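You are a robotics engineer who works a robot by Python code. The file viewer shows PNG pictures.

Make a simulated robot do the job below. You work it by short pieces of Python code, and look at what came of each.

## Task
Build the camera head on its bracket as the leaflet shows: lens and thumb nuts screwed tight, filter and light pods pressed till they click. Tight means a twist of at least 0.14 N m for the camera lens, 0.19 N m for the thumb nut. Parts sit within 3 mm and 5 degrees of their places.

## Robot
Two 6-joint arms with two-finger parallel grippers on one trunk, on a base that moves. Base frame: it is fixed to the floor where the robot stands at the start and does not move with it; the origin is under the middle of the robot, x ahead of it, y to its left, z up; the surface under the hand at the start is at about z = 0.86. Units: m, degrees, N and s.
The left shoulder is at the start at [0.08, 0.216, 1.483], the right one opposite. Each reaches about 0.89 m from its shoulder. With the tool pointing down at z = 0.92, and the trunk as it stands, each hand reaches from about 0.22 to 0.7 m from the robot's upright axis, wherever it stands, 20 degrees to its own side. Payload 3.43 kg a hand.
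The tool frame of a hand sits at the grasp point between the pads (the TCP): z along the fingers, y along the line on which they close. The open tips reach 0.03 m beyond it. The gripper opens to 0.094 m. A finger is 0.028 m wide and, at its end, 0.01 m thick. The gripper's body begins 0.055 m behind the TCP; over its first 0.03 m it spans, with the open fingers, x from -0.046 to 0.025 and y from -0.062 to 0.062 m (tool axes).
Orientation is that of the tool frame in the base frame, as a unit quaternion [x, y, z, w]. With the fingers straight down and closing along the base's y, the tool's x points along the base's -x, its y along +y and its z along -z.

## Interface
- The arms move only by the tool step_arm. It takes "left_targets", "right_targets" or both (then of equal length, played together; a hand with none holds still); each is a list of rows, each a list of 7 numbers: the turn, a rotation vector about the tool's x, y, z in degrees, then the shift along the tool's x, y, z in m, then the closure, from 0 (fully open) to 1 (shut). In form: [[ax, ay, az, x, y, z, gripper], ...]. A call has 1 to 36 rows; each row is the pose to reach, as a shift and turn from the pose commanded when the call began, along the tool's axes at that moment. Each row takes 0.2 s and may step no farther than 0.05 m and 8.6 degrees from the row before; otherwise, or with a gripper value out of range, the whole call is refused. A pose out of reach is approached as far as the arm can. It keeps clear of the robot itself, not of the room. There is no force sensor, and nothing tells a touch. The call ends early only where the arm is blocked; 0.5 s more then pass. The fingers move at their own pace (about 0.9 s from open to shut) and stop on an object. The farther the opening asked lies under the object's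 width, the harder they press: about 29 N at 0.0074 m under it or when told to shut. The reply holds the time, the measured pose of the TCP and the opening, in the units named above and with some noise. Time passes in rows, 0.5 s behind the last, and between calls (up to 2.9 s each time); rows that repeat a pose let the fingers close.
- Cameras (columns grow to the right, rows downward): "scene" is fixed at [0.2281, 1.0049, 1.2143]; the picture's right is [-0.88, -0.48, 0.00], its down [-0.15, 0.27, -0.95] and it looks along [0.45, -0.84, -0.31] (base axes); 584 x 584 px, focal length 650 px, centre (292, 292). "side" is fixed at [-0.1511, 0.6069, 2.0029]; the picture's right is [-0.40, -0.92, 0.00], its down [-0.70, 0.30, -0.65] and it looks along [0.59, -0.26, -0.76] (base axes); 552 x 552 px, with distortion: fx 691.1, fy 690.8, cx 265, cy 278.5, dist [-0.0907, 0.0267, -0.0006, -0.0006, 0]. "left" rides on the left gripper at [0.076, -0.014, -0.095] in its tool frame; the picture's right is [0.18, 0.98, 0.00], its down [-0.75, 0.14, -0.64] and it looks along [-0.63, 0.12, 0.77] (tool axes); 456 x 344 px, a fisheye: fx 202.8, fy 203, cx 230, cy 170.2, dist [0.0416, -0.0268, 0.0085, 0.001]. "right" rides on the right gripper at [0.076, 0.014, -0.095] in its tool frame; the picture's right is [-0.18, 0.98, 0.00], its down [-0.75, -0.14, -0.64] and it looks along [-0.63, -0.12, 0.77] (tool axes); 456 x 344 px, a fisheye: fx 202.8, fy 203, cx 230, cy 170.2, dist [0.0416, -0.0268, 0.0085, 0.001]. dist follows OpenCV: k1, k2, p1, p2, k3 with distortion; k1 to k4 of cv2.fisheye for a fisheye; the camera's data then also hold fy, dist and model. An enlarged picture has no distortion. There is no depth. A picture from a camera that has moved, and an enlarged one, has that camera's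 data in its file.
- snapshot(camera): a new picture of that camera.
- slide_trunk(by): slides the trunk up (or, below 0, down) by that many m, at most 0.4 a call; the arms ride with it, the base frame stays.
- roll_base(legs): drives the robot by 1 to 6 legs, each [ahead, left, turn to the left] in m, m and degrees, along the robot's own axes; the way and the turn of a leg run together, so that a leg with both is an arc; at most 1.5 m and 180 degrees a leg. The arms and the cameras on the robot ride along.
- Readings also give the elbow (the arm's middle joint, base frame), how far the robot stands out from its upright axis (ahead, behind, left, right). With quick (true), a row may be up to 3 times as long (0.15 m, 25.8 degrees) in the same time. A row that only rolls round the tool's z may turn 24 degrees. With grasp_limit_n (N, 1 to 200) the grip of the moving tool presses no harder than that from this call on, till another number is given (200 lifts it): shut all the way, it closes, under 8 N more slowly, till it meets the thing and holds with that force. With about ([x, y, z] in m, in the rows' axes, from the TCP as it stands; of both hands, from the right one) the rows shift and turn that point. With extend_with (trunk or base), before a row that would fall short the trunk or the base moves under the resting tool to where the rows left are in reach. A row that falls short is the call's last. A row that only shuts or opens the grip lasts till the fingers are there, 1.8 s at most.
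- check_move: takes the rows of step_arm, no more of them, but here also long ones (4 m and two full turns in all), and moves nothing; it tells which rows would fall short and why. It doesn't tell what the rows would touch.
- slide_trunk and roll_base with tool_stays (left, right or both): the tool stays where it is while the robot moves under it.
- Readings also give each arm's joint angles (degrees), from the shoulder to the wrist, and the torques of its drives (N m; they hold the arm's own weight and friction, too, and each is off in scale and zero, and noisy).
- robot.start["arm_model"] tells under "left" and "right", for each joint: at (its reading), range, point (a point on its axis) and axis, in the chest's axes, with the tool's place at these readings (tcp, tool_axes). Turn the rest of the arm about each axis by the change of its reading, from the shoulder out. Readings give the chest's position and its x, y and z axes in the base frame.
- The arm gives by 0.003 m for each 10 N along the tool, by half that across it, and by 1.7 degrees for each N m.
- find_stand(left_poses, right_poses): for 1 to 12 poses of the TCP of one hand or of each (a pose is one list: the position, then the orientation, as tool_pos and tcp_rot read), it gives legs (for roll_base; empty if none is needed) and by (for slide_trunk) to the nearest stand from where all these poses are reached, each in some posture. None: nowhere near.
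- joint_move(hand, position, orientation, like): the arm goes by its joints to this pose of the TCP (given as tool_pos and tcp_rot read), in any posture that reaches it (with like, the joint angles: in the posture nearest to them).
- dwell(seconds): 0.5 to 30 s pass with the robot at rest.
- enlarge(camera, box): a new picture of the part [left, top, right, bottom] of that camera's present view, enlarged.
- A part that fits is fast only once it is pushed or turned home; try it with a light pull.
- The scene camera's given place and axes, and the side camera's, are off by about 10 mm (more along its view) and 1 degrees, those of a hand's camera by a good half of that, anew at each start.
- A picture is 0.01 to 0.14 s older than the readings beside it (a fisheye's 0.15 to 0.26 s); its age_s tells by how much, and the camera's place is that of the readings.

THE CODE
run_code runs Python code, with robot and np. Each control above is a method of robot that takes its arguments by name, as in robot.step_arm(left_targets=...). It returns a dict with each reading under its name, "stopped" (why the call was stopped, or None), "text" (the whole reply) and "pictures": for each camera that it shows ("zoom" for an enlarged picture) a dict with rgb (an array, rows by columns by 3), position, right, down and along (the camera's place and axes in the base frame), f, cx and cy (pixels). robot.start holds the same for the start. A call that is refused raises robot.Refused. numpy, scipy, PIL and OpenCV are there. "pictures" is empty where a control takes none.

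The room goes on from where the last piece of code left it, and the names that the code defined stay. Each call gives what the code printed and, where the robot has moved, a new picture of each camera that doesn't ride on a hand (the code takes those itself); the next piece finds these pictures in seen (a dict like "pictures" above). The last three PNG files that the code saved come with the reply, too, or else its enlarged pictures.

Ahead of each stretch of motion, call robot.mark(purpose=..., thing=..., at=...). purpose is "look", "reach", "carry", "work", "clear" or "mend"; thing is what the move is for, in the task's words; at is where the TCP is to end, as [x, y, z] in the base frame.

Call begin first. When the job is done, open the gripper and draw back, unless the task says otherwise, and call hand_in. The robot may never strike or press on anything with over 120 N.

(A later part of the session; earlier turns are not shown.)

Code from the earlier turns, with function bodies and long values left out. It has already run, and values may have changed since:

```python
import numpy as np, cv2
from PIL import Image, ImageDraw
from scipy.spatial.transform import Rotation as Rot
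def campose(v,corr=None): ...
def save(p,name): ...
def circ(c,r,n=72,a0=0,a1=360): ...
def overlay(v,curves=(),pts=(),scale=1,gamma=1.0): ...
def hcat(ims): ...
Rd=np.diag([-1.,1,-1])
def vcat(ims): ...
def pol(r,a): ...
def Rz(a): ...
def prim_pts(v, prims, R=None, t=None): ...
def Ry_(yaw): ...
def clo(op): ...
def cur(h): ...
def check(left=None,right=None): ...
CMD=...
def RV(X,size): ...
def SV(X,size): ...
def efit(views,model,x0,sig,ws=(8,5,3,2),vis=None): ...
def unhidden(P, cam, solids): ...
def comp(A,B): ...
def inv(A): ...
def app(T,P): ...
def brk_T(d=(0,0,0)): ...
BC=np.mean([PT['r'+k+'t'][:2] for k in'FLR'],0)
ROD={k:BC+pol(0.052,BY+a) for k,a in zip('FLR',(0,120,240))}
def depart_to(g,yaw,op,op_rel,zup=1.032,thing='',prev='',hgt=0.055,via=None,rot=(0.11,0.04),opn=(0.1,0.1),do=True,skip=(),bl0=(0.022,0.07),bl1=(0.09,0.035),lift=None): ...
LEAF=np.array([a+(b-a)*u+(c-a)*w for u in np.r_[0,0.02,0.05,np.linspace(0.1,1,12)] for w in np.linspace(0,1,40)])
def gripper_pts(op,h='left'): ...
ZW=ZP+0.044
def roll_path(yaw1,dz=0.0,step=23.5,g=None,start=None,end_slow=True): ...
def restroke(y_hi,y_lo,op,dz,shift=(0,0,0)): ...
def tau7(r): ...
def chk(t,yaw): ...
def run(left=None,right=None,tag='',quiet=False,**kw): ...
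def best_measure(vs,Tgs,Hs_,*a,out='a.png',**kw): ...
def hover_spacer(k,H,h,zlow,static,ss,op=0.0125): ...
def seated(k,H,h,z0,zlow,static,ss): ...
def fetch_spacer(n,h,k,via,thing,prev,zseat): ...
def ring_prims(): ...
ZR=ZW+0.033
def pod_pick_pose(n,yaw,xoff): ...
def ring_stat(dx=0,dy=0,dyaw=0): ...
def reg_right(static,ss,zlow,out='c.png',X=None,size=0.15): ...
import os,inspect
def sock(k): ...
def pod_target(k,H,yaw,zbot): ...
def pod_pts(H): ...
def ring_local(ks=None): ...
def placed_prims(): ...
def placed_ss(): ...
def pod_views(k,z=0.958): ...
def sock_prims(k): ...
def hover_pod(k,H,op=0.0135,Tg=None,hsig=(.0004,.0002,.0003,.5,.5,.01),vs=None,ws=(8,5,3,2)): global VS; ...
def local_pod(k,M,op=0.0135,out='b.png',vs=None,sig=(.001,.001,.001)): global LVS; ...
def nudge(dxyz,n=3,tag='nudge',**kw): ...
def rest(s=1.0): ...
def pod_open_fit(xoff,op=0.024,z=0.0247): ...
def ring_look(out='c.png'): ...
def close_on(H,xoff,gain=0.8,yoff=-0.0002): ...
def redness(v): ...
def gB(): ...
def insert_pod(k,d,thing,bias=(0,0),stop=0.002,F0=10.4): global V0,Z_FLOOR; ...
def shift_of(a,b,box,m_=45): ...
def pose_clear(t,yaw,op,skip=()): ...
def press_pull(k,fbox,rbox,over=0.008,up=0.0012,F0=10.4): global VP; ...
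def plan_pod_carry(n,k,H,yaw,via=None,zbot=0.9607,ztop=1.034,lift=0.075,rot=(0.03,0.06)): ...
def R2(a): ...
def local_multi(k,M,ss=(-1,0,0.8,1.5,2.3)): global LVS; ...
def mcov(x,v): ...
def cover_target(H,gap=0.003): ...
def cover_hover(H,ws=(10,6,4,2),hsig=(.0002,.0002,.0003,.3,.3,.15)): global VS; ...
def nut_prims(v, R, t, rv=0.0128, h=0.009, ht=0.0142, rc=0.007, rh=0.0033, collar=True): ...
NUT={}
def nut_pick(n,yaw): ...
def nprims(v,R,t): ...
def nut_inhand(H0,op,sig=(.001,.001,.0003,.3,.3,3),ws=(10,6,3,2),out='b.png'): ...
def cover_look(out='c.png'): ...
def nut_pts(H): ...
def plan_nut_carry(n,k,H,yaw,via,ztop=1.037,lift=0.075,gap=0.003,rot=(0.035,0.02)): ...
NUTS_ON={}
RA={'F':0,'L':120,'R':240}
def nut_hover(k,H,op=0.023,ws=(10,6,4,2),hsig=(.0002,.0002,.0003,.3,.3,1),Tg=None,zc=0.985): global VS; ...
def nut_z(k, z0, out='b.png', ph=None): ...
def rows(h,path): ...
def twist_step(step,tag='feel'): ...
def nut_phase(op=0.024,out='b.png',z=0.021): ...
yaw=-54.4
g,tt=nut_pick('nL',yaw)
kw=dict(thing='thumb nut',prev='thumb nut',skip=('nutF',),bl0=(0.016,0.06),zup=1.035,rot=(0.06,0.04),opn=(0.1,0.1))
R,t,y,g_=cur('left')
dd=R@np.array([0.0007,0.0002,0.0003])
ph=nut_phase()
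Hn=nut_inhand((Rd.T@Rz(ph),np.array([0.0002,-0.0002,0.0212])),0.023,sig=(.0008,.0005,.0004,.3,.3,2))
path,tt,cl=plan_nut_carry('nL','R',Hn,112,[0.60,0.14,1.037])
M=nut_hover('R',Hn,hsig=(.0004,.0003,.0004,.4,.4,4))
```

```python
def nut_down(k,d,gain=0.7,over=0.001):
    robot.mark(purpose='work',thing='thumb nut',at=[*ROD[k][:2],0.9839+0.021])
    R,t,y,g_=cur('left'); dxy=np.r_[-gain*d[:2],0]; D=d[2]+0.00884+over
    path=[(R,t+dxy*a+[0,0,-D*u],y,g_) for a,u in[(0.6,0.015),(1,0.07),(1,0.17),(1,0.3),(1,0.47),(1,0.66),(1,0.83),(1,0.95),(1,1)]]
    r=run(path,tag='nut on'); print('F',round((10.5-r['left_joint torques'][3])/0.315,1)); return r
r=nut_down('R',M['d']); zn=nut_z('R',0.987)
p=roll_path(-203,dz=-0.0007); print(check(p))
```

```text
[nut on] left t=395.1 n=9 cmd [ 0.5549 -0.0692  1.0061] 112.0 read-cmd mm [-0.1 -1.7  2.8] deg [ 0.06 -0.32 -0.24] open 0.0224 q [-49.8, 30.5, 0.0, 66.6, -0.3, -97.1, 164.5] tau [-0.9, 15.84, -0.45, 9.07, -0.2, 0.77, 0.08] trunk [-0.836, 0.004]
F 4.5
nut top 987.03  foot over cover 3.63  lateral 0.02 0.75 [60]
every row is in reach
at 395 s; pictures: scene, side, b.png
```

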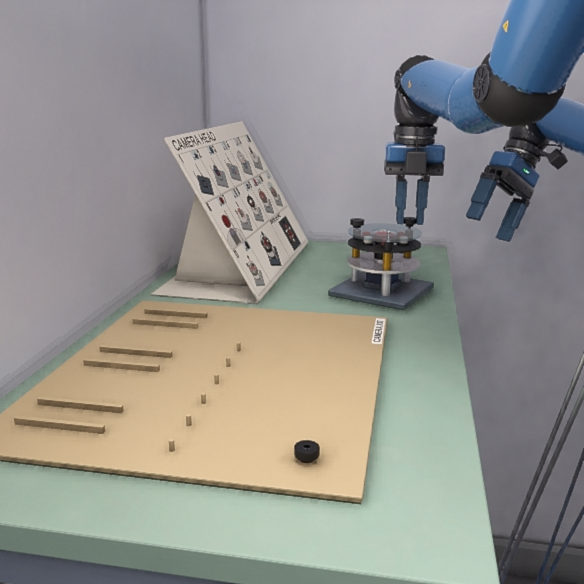

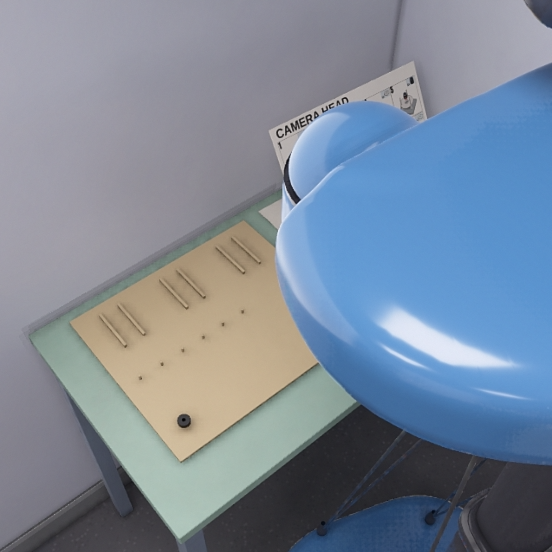

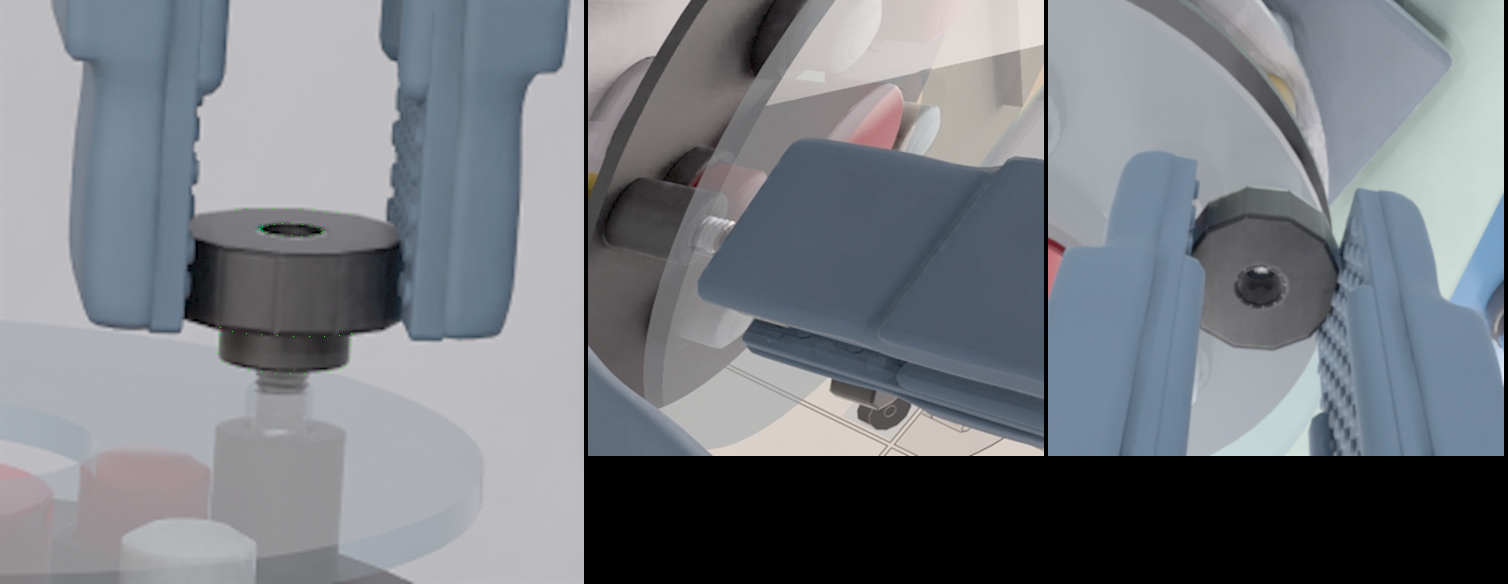

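```python
r=run(p,tag='stroke 1'); zn=nut_z('R',zn-0.00087)
for i in range(2):
    if tau7(r)<-0.28 or zn>0.9867: break
    p=restroke(112,-203,0.031,-0.000875)
    r=run(p,tag='stroke'); zn=nut_z('R',zn-0.00087)
nut_phase(out='c.png')
```

```text
[stroke 1] left t=398.5 n=15 cmd [ 0.5549 -0.0692  1.0054] -203.0 read-cmd mm [ 0.4 -1.7  2.6] deg [ 0.09 -0.14  0.04] open 0.0224 q [-49.8, 30.5, 0.0, 66.4, -0.2, -96.9, -150.4] tau [0.48, 15.19, -0.53, 9.4, -0.27, 0.56, -0.09] trunk [-0.836, 0.004]
nut top 986.30  foot over cover 2.90  lateral -0.13 0.7 [27]
[stroke] left t=407.0 n=32 cmd [ 0.5549 -0.0692  1.0045] -203.0 read-cmd mm [-0.5 -1.8  0.9] deg [ 0.02  0.11 -0.07] open 0.0224 q [-49.7, 30.4, 0.0, 66.3, 0.1, -96.8, -150.3] tau [-0.38, 18.64, -0.5, 13.18, -0.2, 0.06, -0.04] trunk [-0.836, 0.004]
nut top 985.45  foot over cover 2.05  lateral -0.15 0.84 [25]
[stroke] left t=415.0 n=32 cmd [ 0.5549 -0.0692  1.0037] -203.0 read-cmd mm [-1.  -1.7  1.8] deg [ 0.05  0.22 -0.18] open 0.0224 q [-49.7, 30.5, 0.0, 66.0, 0.1, -96.7, -150.5] tau [1.36, 18.77, -0.52, 11.37, -0.68, 0.73, -0.12] trunk [-0.836, 0.004]
nut top 984.60  foot over cover 1.20  lateral -0.13 0.89 [19]
   nut phase in hand 23.1 (15 = flats) [ 0.33 -0.22 21.48] 0.78 0.32
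at 415 s; pictures: scene, side, b.png, c.png
```

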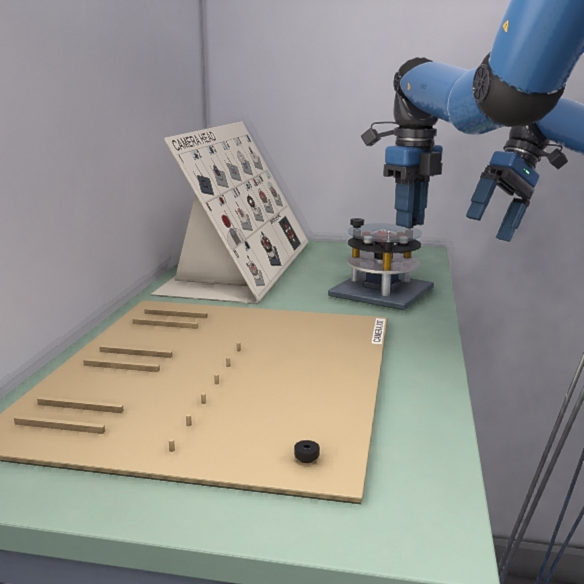

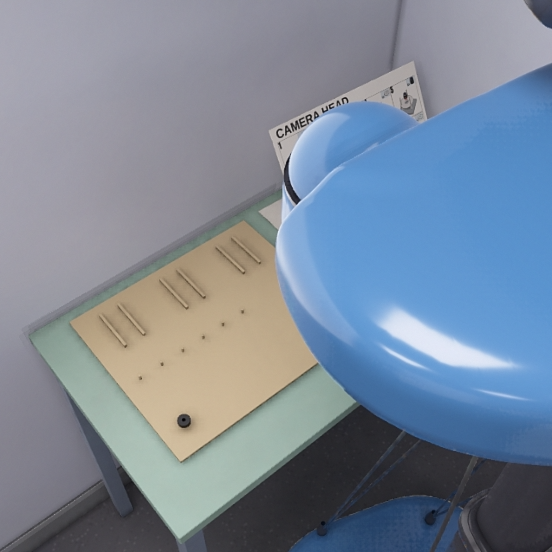

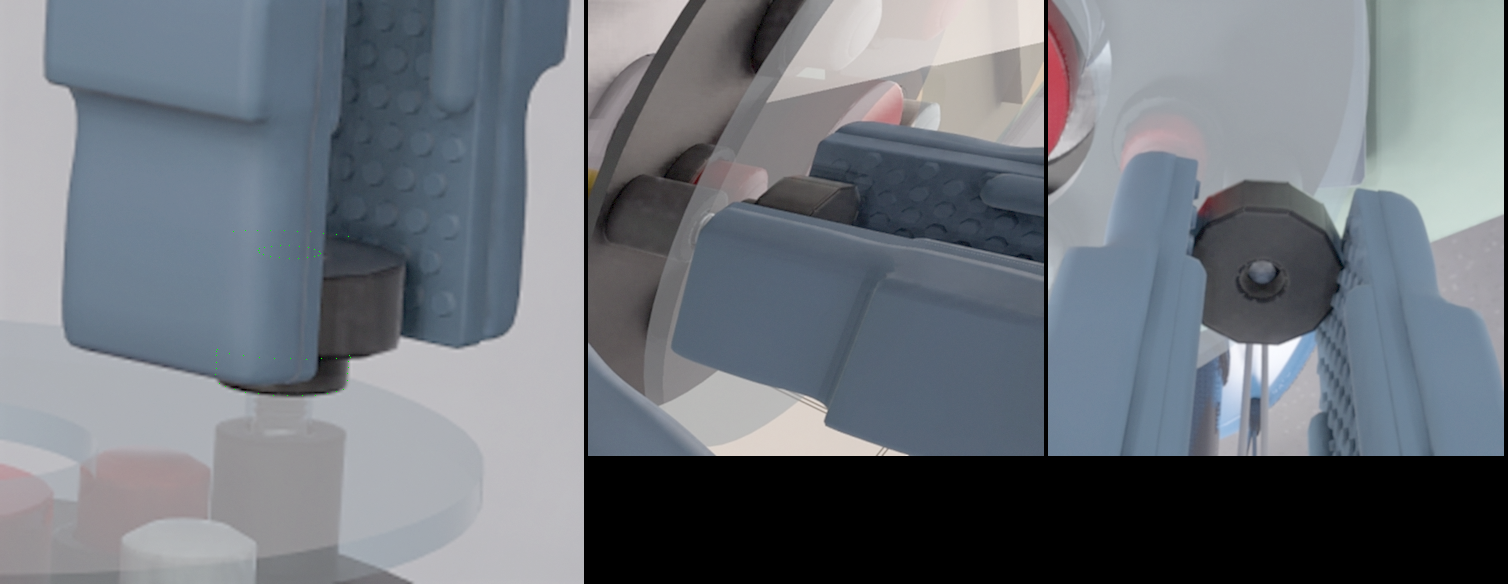

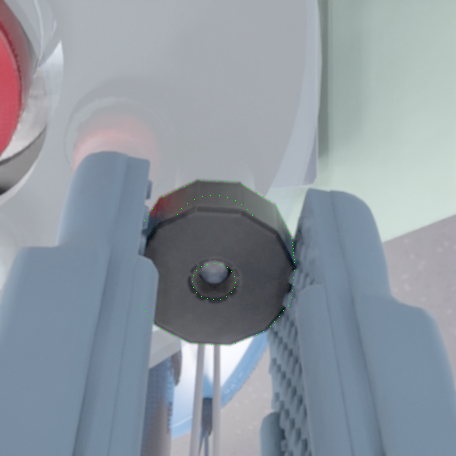

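```python
def finish_nut(first=160,y_hi=112):
    p=restroke(y_hi,y_hi-first,0.031,-0.001*first/360); r=run(p,tag='stroke 4'); ph0=nut_phase(op=0.023,out='c.png'); best=tau7(r)
    while CMD['left']['yaw']>-195:
        t7=tau7(r)
        if t7<-0.42: break
        r=twist_step(18 if t7>-0.21 else 5); ph=nut_phase(op=0.023,out='c.png'); best=min(best,tau7(r))
        if abs((ph-ph0+15)%30-15)>9 or r['left_opening']>0.0234: print('slipping'); break
    print('peak twist about',round(-best-0.085,2)); return r
r=finish_nut(); zn=nut_z('R',0.984)
```

```text
[stroke 4] left t=421.8 n=26 cmd [ 0.5549 -0.0692  1.0032] -48.0 read-cmd mm [-0.1 -2.2  2.1] deg [ 0.05  0.1  -0.16] open 0.0224 q [-49.6, 30.4, 0.0, 66.2, 0.1, -96.7, 4.6] tau [1.69, 17.38, -0.54, 10.65, -0.58, -0.31, -0.13] trunk [-0.836, 0.004]
   nut phase in hand 7.0 (15 = flats) [ 0.28 -0.19 21.68] 0.9 0.23
yaw -66.0 tau7 -0.06 lag -0.17 open 0.0224 tau [1.58, 17.34, -0.49, 11.84, -0.76, 0.06, -0.06]
   nut phase in hand 6.9 (15 = flats) [ 0.31 -0.21 21.64] 0.91 0.15
yaw -84.0 tau7 -0.13 lag -0.16 open 0.0224 tau [1.56, 17.2, -0.66, 10.71, -0.97, -0.25, -0.13]
   nut phase in hand 6.7 (15 = flats) [ 0.31 -0.24 21.64] 0.94 0.17
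yaw -102.0 tau7 -0.11 lag 0.07 open 0.0224 tau [1.06, 17.56, -0.52, 11.68, -0.92, 0.16, -0.11]
   nut phase in hand 6.9 (15 = flats) [ 0.3  -0.23 21.63] 0.92 0.15
yaw -120.0 tau7 -0.1 lag -0.16 open 0.0224 tau [1.33, 18.14, -0.42, 10.97, -0.84, 0.16, -0.1]
   nut phase in hand 7.5 (15 = flats) [ 0.35 -0.22 21.55] 0.93 0.18
yaw -138.0 tau7 -0.11 lag -0.16 open 0.0224 tau [1.61, 16.64, -0.5, 10.9, -0.73, -0.02, -0.11]
   nut phase in hand 7.0 (15 = flats) [ 0.29 -0.21 21.61] 0.93 0.17
yaw -156.0 tau7 -0.11 lag -0.1 open 0.0224 tau [1.14, 17.25, -0.68, 11.85, -0.94, 0.18, -0.11]
   nut phase in hand 7.0 (15 = flats) [ 0.29 -0.21 21.66] 0.94 0.15
yaw -174.0 tau7 -0.1 lag -0.16 open 0.0224 tau [1.43, 17.45, -0.43, 11.78, -0.72, 0.39, -0.1]
   nut phase in hand 7.0 (15 = flats) [ 0.32 -0.24 21.59] 0.88 0.19
yaw -192.0 tau7 -0.14 lag -0.17 open 0.0224 tau [1.3, 17.39, -0.63, 12.02, -0.71, 0.51, -0.14]
   nut phase in hand 7.6 (15 = flats) [ 0.25 -0.23 21.64] 0.79 0.22
yaw -210.0 tau7 -0.1 lag -0.02 open 0.0224 tau [0.46, 18.34, -0.66, 12.41, -1.17, 1.1, -0.1]
   nut phase in hand 7.6 (15 = flats) [ 0.22 -0.23 21.68] 0.82 0.28
peak twist about 0.06
nut top 983.65  foot over cover 0.25  lateral -0.20 0.7 [30]
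at 427 s; pictures: scene, side, c.png, b.png
```

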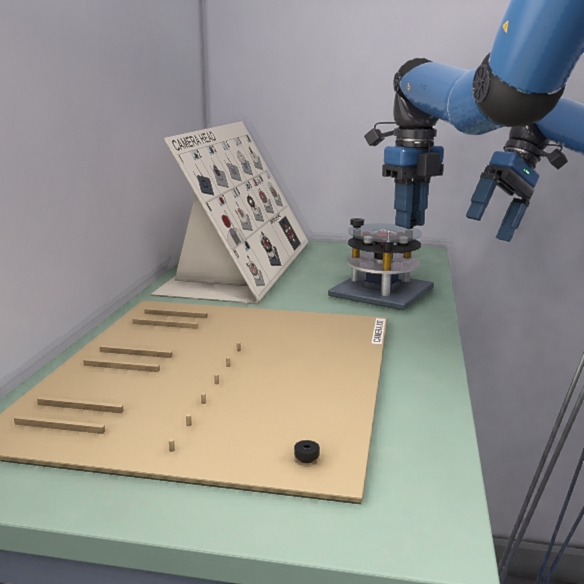

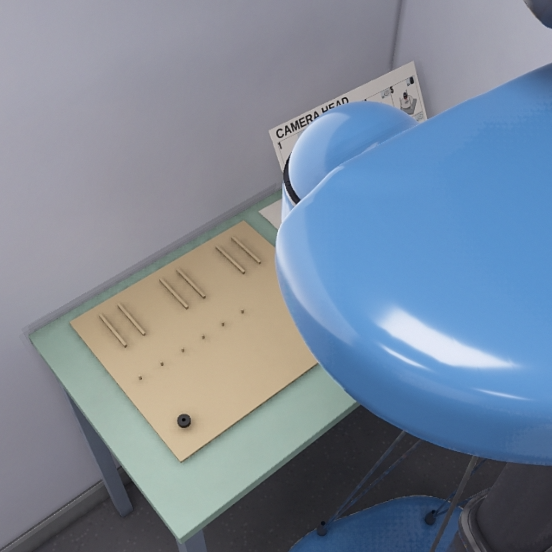

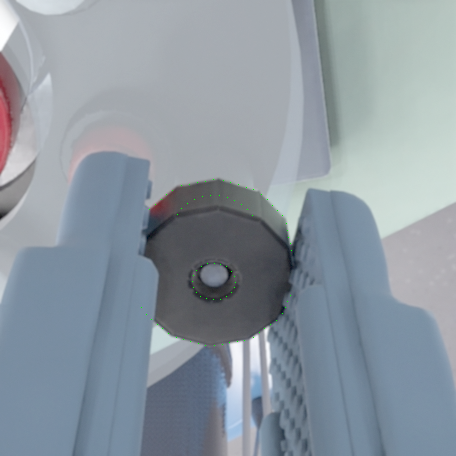

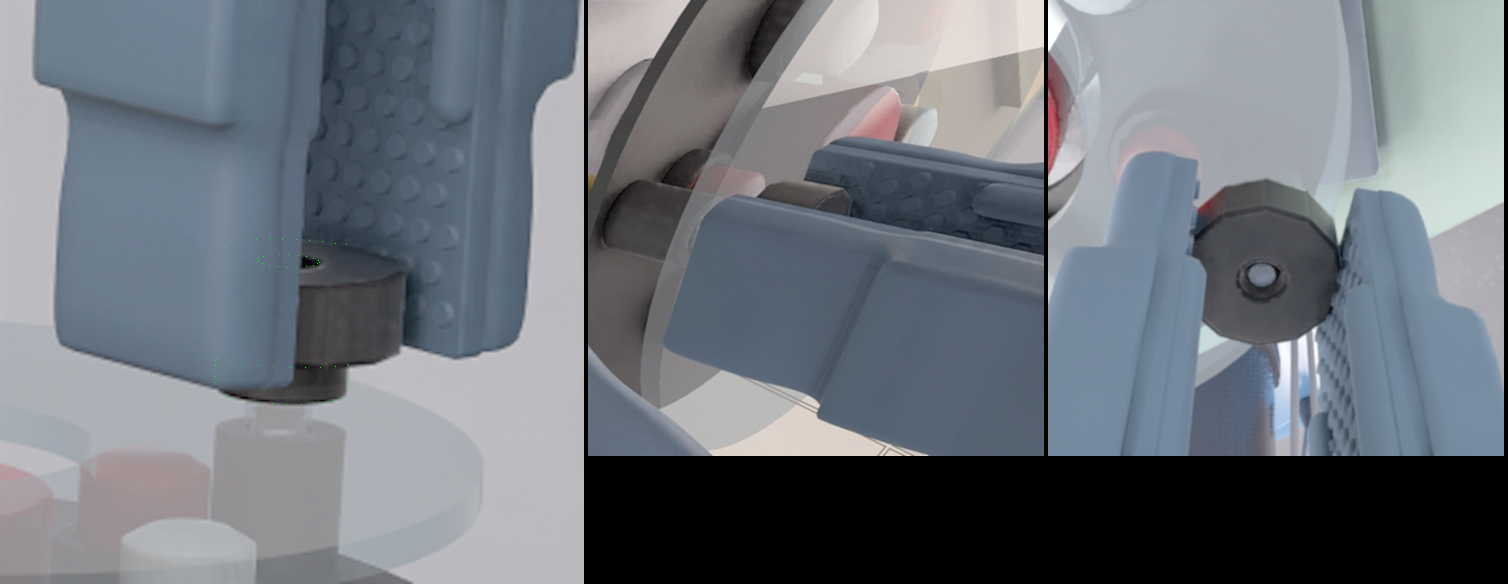

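```python
def feel_to_tight(r,y_end=-200,step=18):
    ph0=nut_phase(op=0.023,out='c.png'); best=tau7(r)
    while CMD['left']['yaw']>y_end:
        t7=tau7(r)
        if t7<-0.42: break
        r=twist_step(step if t7>-0.21 else 5); ph=nut_phase(op=0.023,out='c.png'); best=min(best,tau7(r))
        if abs((ph-ph0+15)%30-15)>9 or r['left_opening']>0.0234: print('slipping'); break
    print('peak twist about',round(-best-0.085,2)); return r
p=restroke(-30,-48,0.031,-0.00005,shift=(-0.0004,-0.0003,0))
print([(round(q[2],1),q[1].round(4).tolist(),round(q[3],2)) for q in p])
r=run(p,tag='stroke 5'); r=feel_to_tight(r); zn=nut_z('R',0.9835)
```

```text
[(np.float64(-210.0), [0.5549, -0.0692, 1.0028], 0.67), (np.float64(-200.4), [0.5549, -0.0692, 1.0028], 0.67), (np.float64(-181.2), [0.5549, -0.0692, 1.0028], 0.67), (np.float64(-159.8), [0.5549, -0.0692, 1.0028], 0.67), (np.float64(-138.5), [0.5549, -0.0692, 1.0028], 0.67), (np.float64(-117.1), [0.5549, -0.0692, 1.0028], 0.67), (np.float64(-95.8), [0.5549, -0.0692, 1.0028], 0.67), (np.float64(-74.4), [0.5549, -0.0692, 1.0028], 0.67), (np.float64(-53.1), [0.5549, -0.0692, 1.0028], 0.67), (np.float64(-36.7), [0.5549, -0.0692, 1.0028], 0.67), (np.float64(-30.0), [0.5549, -0.0692, 1.0028], 0.67), (np.float64(-30.0), [0.5549, -0.0692, 1.0028], 1.0), (np.float64(-35.3), [0.5549, -0.0692, 1.0028], 1.0), (np.float64(-44.3), [0.5549, -0.0692, 1.0027], 1.0), (np.float64(-48.0), [0.5549, -0.0692, 1.0027], 1.0)]
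[stroke 5] left t=431.6 n=15 cmd [ 0.5549 -0.0692  1.0027] -48.0 read-cmd mm [ 0.4 -0.8  1.8] deg [-0.05 -0.1   0.1 ] open 0.0224 q [-49.7, 30.4, 0.0, 66.2, 0.0, -96.5, 4.7] tau [-0.32, 15.14, -0.56, 9.1, -0.24, -0.7, -0.13] trunk [-0.836, 0.004]
   nut phase in hand 6.3 (15 = flats) [ 0.62 -0.18 21.83] 0.93 0.27
yaw -66.0 tau7 -0.15 lag 0.08 open 0.0224 tau [-0.2, 14.75, -0.38, 9.3, -0.38, -0.7, -0.15]
   nut phase in hand 6.2 (15 = flats) [ 0.67 -0.19 21.77] 0.93 0.23
yaw -84.0 tau7 -0.14 lag -0.25 open 0.0224 tau [-0.14, 14.62, -0.61, 9.28, -0.46, -0.68, -0.14]
   nut phase in hand 6.1 (15 = flats) [ 0.68 -0.19 21.74] 0.93 0.23
yaw -102.0 tau7 -0.15 lag 0.07 open 0.0224 tau [0.68, 13.84, -0.45, 8.76, -0.89, -0.22, -0.15]
   nut phase in hand 7.2 (15 = flats) [ 0.66 -0.22 21.75] 0.92 0.2
yaw -120.0 tau7 -0.17 lag -0.25 open 0.0224 tau [1.22, 13.94, -0.55, 8.87, -0.77, -0.61, -0.17]
   nut phase in hand 7.3 (15 = flats) [ 0.67 -0.23 21.74] 0.91 0.16
yaw -138.0 tau7 -0.22 lag 0.09 open 0.0224 tau [0.94, 13.88, -0.68, 8.41, -0.77, -0.59, -0.22]
   nut phase in hand 6.4 (15 = flats) [ 0.68 -0.19 21.69] 0.9 0.23
yaw -143.0 tau7 -0.11 lag 0.34 open 0.0224 tau [1.3, 13.5, -0.43, 8.93, -0.74, -0.37, -0.11]
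   nut phase in hand 7.1 (15 = flats) [ 0.62 -0.2  21.78] 0.88 0.17
yaw -161.0 tau7 -0.18 lag 0.0 open 0.0224 tau [1.12, 14.5, -0.6, 9.66, -0.68, -0.57, -0.18]
   nut phase in hand 6.9 (15 = flats) [ 0.6  -0.21 21.82] 0.91 0.22
yaw -179.0 tau7 -0.23 lag 0.26 open 0.0224 tau [1.78, 15.67, -0.59, 10.66, -0.59, 0.36, -0.23]
   nut phase in hand 7.0 (15 = flats) [ 0.65 -0.26 21.71] 0.85 0.21
yaw -184.0 tau7 -0.23 lag 0.33 open 0.0224 tau [1.18, 15.22, -0.45, 9.89, -0.6, 0.6, -0.23]
   nut phase in hand 7.5 (15 = flats) [ 0.64 -0.25 21.73] 0.91 0.26
yaw -189.0 tau7 -0.29 lag 0.17 open 0.0224 tau [1.34, 16.41, -0.52, 9.43, -0.71, 0.28, -0.29]
   nut phase in hand 6.9 (15 = flats) [ 0.62 -0.25 21.75] 0.85 0.19
yaw -194.0 tau7 -0.32 lag 0.11 open 0.0224 tau [0.97, 16.18, -0.35, 9.95, -0.94, 0.25, -0.32]
   nut phase in hand 7.1 (15 = flats) [ 0.64 -0.25 21.69] 0.83 0.18
yaw -199.0 tau7 -0.33 lag 0.13 open 0.0224 tau [1.48, 15.82, -0.59, 10.6, -0.71, 0.49, -0.33]
   nut phase in hand 7.8 (15 = flats) [ 0.57 -0.24 21.76] 0.85 0.22
yaw -204.0 tau7 -0.39 lag 0.35 open 0.0224 tau [1.07, 16.37, -0.52, 9.97, -0.94, 0.26, -0.39]
   nut phase in hand 8.0 (15 = flats) [ 0.54 -0.24 21.75] 0.83 0.2
peak twist about 0.3
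nut top 983.27  foot over cover -0.13  lateral -0.15 0.8 [20]
at 439 s; pictures: scene, side, c.png, b.png
```

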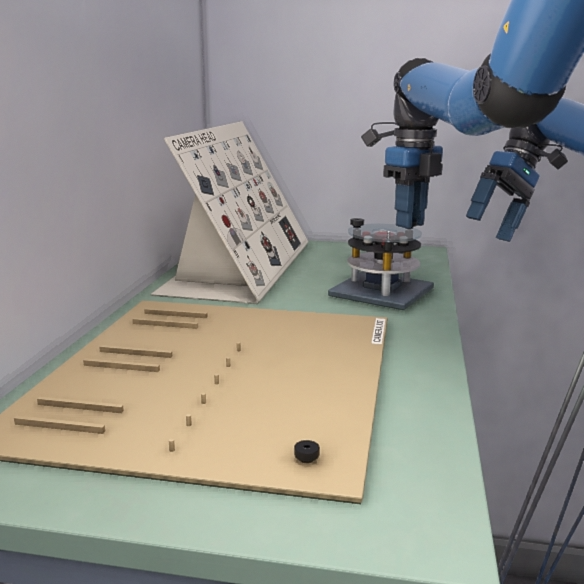

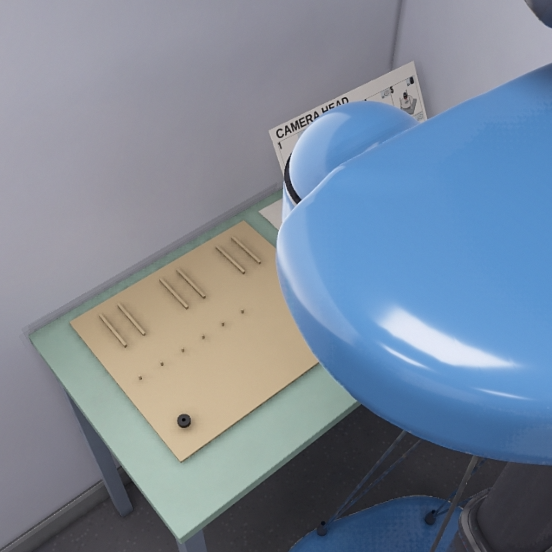

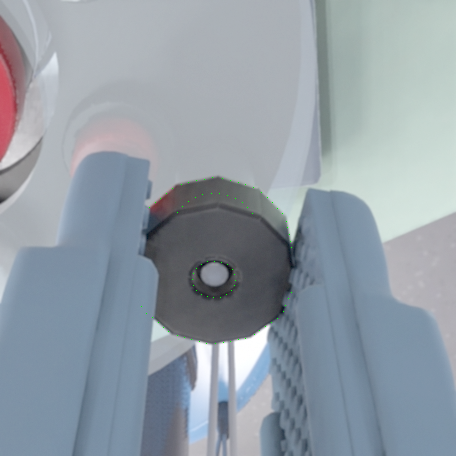

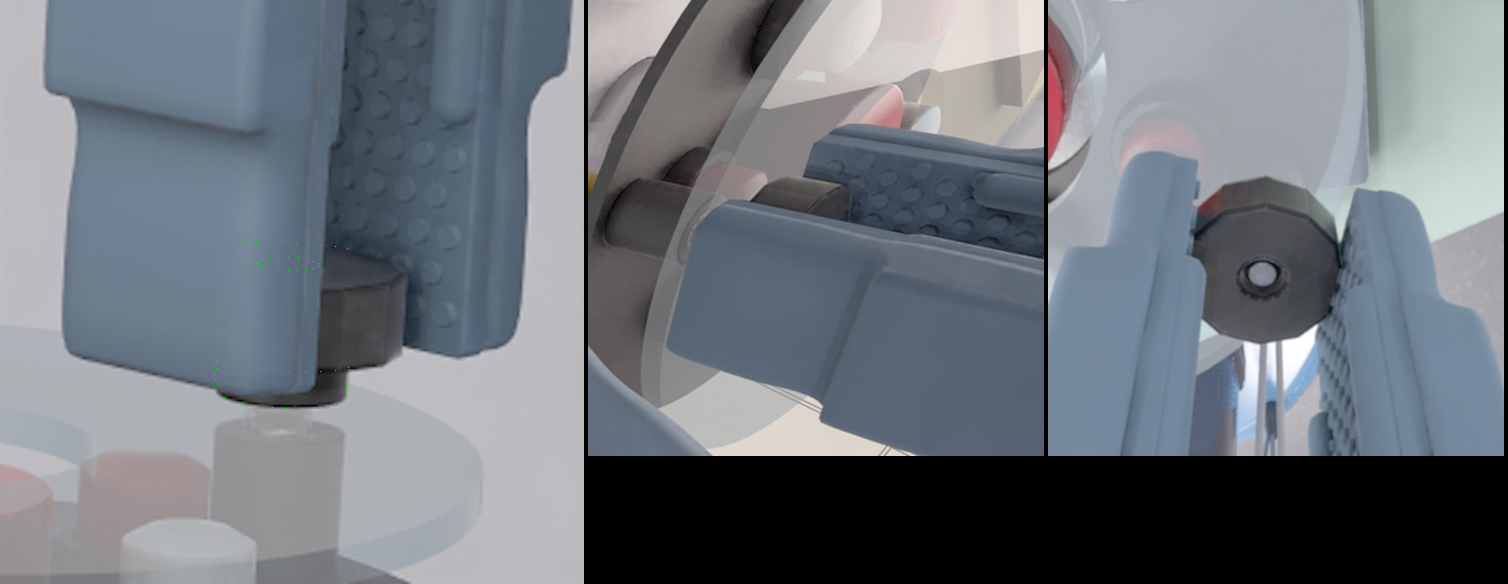

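```python
ims=[]
for k in 'FLR':
    X=np.r_[ROD[k][:2],0.962]; v=SV(X,0.05); p_=ROD[k][:2]
    pr=[('c',(*p_,0.9692),0.007,'full',30),('c',(*p_,0.9652),0.007,'full',30),('c',(*p_,ZR),0.007,'near',30)]
    cv_=[prim_pts(v,pr)[0],circ(np.r_[BC[:2],0.9692],0.062,200),circ(np.r_[BC[:2],0.9652],0.062,200)]
    ims.append(vcat([overlay(v,gamma=0.6),overlay(v,cv_,gamma=0.6)]))
save(hcat(ims),'a.png')
ims=[]
for k in 'FLR':
    X=np.r_[ROD[k][:2],0.93]; v=SV(X,0.06); ims.append(overlay(v,gamma=0.6))
save(hcat(ims),'b.png')
save(hcat([overlay(RV(np.r_[ROD[k][:2],0.965],0.04),gamma=0.55) for k in 'FLR']),'c.png')
```

```text
at 439 s; pictures: a.png, b.png, c.png
```

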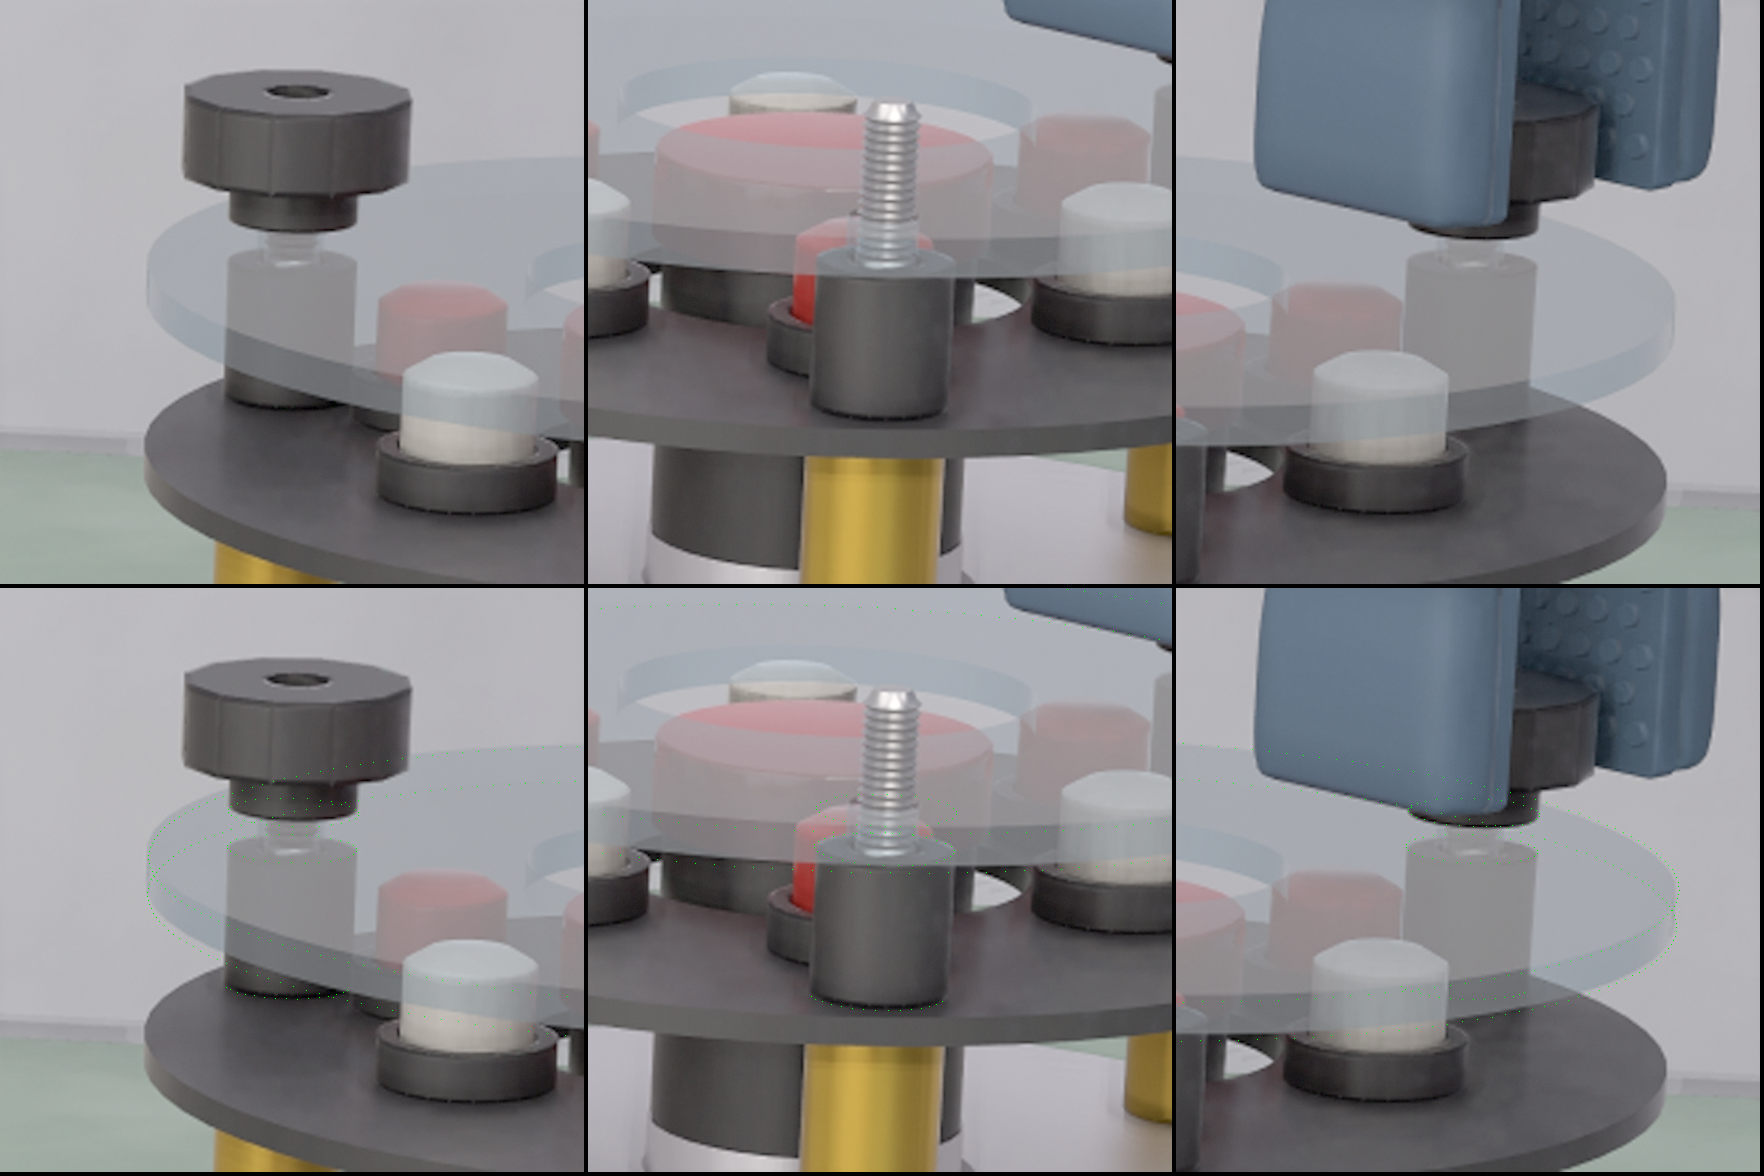

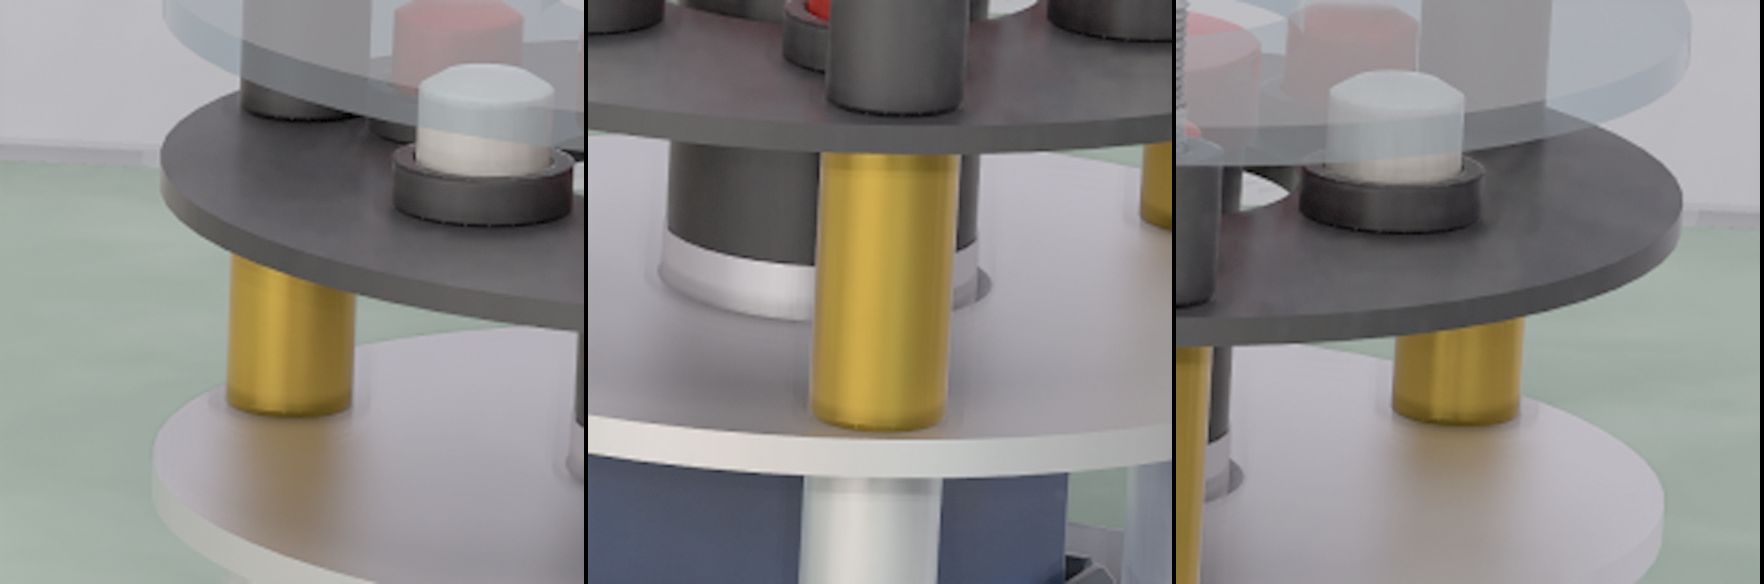

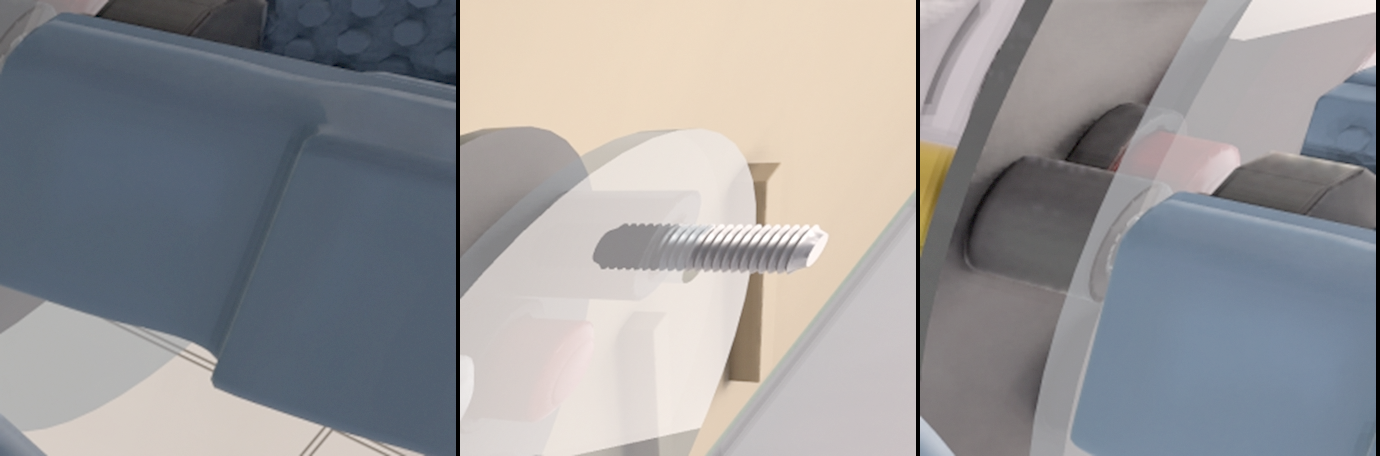

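```python
def stack_fit(out='a.png',op=0.0225):
    res={}; ims=[]
    for nm,z,th in(('cover',0.9692,0.004),('ring',ZR,0.003),('plate',ZW,0.004)):
        vs=[SV(np.r_[np.array(BC[:2])+np.array([-0.95,-0.32])*s,z],0.062) for s in(-0.036,0,0.036)]
        for v in vs: v['blur']=1.4; v['wscale']=1.5
        pr=[('c',(0,0,0),0.062,(95,265),160),('c',(0,0,-th),0.062,(-85,85),160)]+([('c',(0,0,0),0.062,(-70,70),100)] if nm!='cover' else [('c',(0,0,0),0.022,(110,250),50)])+[('s',(0,0),0.062,-th*0.8,-th*0.2,8)]
        Tf=lambda x:(Rot.from_rotvec(np.radians([x[3],x[4],0])).as_matrix(),np.r_[BC[:2],z]+x[:3])
        m=lambda x,v:prim_pts(v,pr,*Tf(x))
        Bk=brk_T()
        so=[('g',gB(),op)]+[('c',Bk,pol(0.052,RA[k]),0.0127,0.969,0.984) for k in NUTS_ON]+[('c',Bk,pol(0.052,a),0.0072,0.873,0.965) for a in(0,120,240)]+[('c',Bk,(0,0),0.018,0.9,0.964)]+[('c',Bk,pol(0.034,60*k),0.0095,ZR,0.965) for k in range(6)]
        if nm=='plate': so+=[('c',Bk,(0,0),0.062,ZR-0.003,ZR)]
        vis=lambda x,v:unhidden(m(x,v)[0],campose(v)[1],so)
        x,q=efit(vs,m,np.zeros(5),[.0005,.0005,.0006,.5,.5],ws=(8,5,3,2),vis=vis); T=Tf(x)
        print(nm,(x*[1000,1000,1000,1,1]).round(2),q['inl'],'z at F,L,R',[round((app(T,np.r_[np.array(ROD[k][:2])-BC[:2],0])[2]-z)*1000,2) for k in 'FLR'])
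        ims.append(hcat([overlay(v,[m(x,v)[0][v['_vis']]],gamma=0.6)[100:490] for v in vs])); res[nm]=x
    save(vcat(ims),out); return res
NUTS_ON['R']=0.9833
S=stack_fit()
for k in 'F': nut_z(k,0.9839,out=None)
```

```text
cover [ 0.33 -0.26  0.34  0.46 -0.3 ] 0.99 z at F,L,R [np.float64(0.58), np.float64(0.6), np.float64(-0.16)]
ring [ 0.16 -0.64 -0.27  0.2  -0.05] 0.97 z at F,L,R [np.float64(-0.24), np.float64(-0.13), np.float64(-0.44)]
plate [-0.1  -0.48 -0.09  0.12 -0.02] 1.0 z at F,L,R [np.float64(-0.07), np.float64(0.0), np.float64(-0.19)]
nut top 983.78  foot over cover 0.38  lateral 0.05 0.73 [59]
at 439 s; pictures: a.png
```

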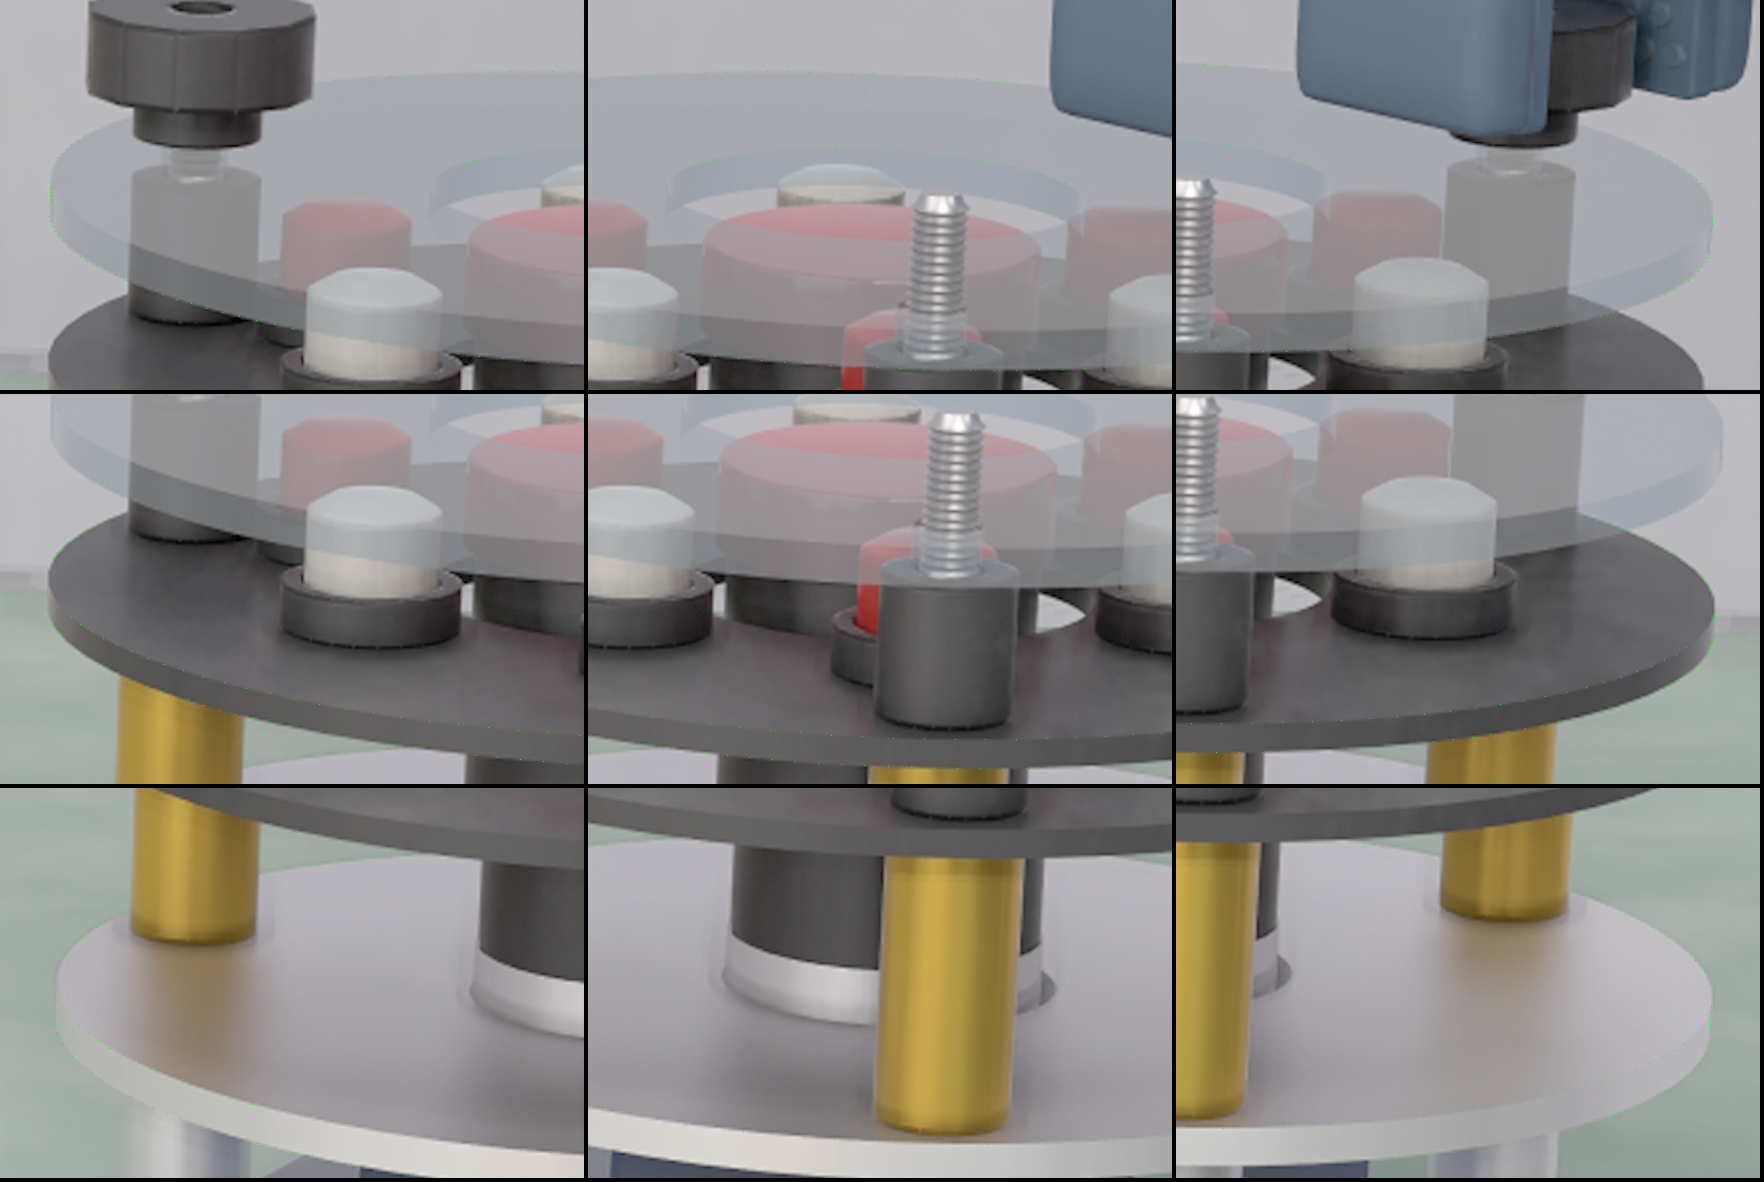

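```python
import glob,re
fs=sorted(glob.glob('pics/*zoom*.png'),key=lambda f:int(re.findall(r'\d+',os.path.basename(f))[0])); print(len(fs),fs[-3:])
refF=SV(np.r_[ROD['F'][:2],0.98],0.06); refR=SV(np.r_[ROD['R'][:2],0.98],0.06)
im=Image.open(fs[-1]); print(im.info)
def load(f): return dict(rgb=np.array(Image.open(f).convert('RGB')),info=Image.open(f).info)
import json
sel={'F':[],'R':[]}
for f in fs[-260:]:
    im=Image.open(f)
    if im.size!=(584,584): continue
    s=str(im.info)
    for k,ref in(('F',refF),('R',refR)):
        m=re.search(r'"cx": ([-\d.]+)',s); n=re.search(r'"cy": ([-\d.]+)',s)
        if m and abs(float(m.group(1))-ref['cx'])<0.5 and abs(float(n.group(1))-ref['cy'])<0.5: sel[k].append(f)
print(sel)
```

```text
764 ['pics/1432_zoom.png', 'pics/1433_zoom.png', 'pics/1434_zoom.png']
{}
{'F': [], 'R': []}
at 439 s; pictures: 1435_zoom.png, 1436_zoom.png
```

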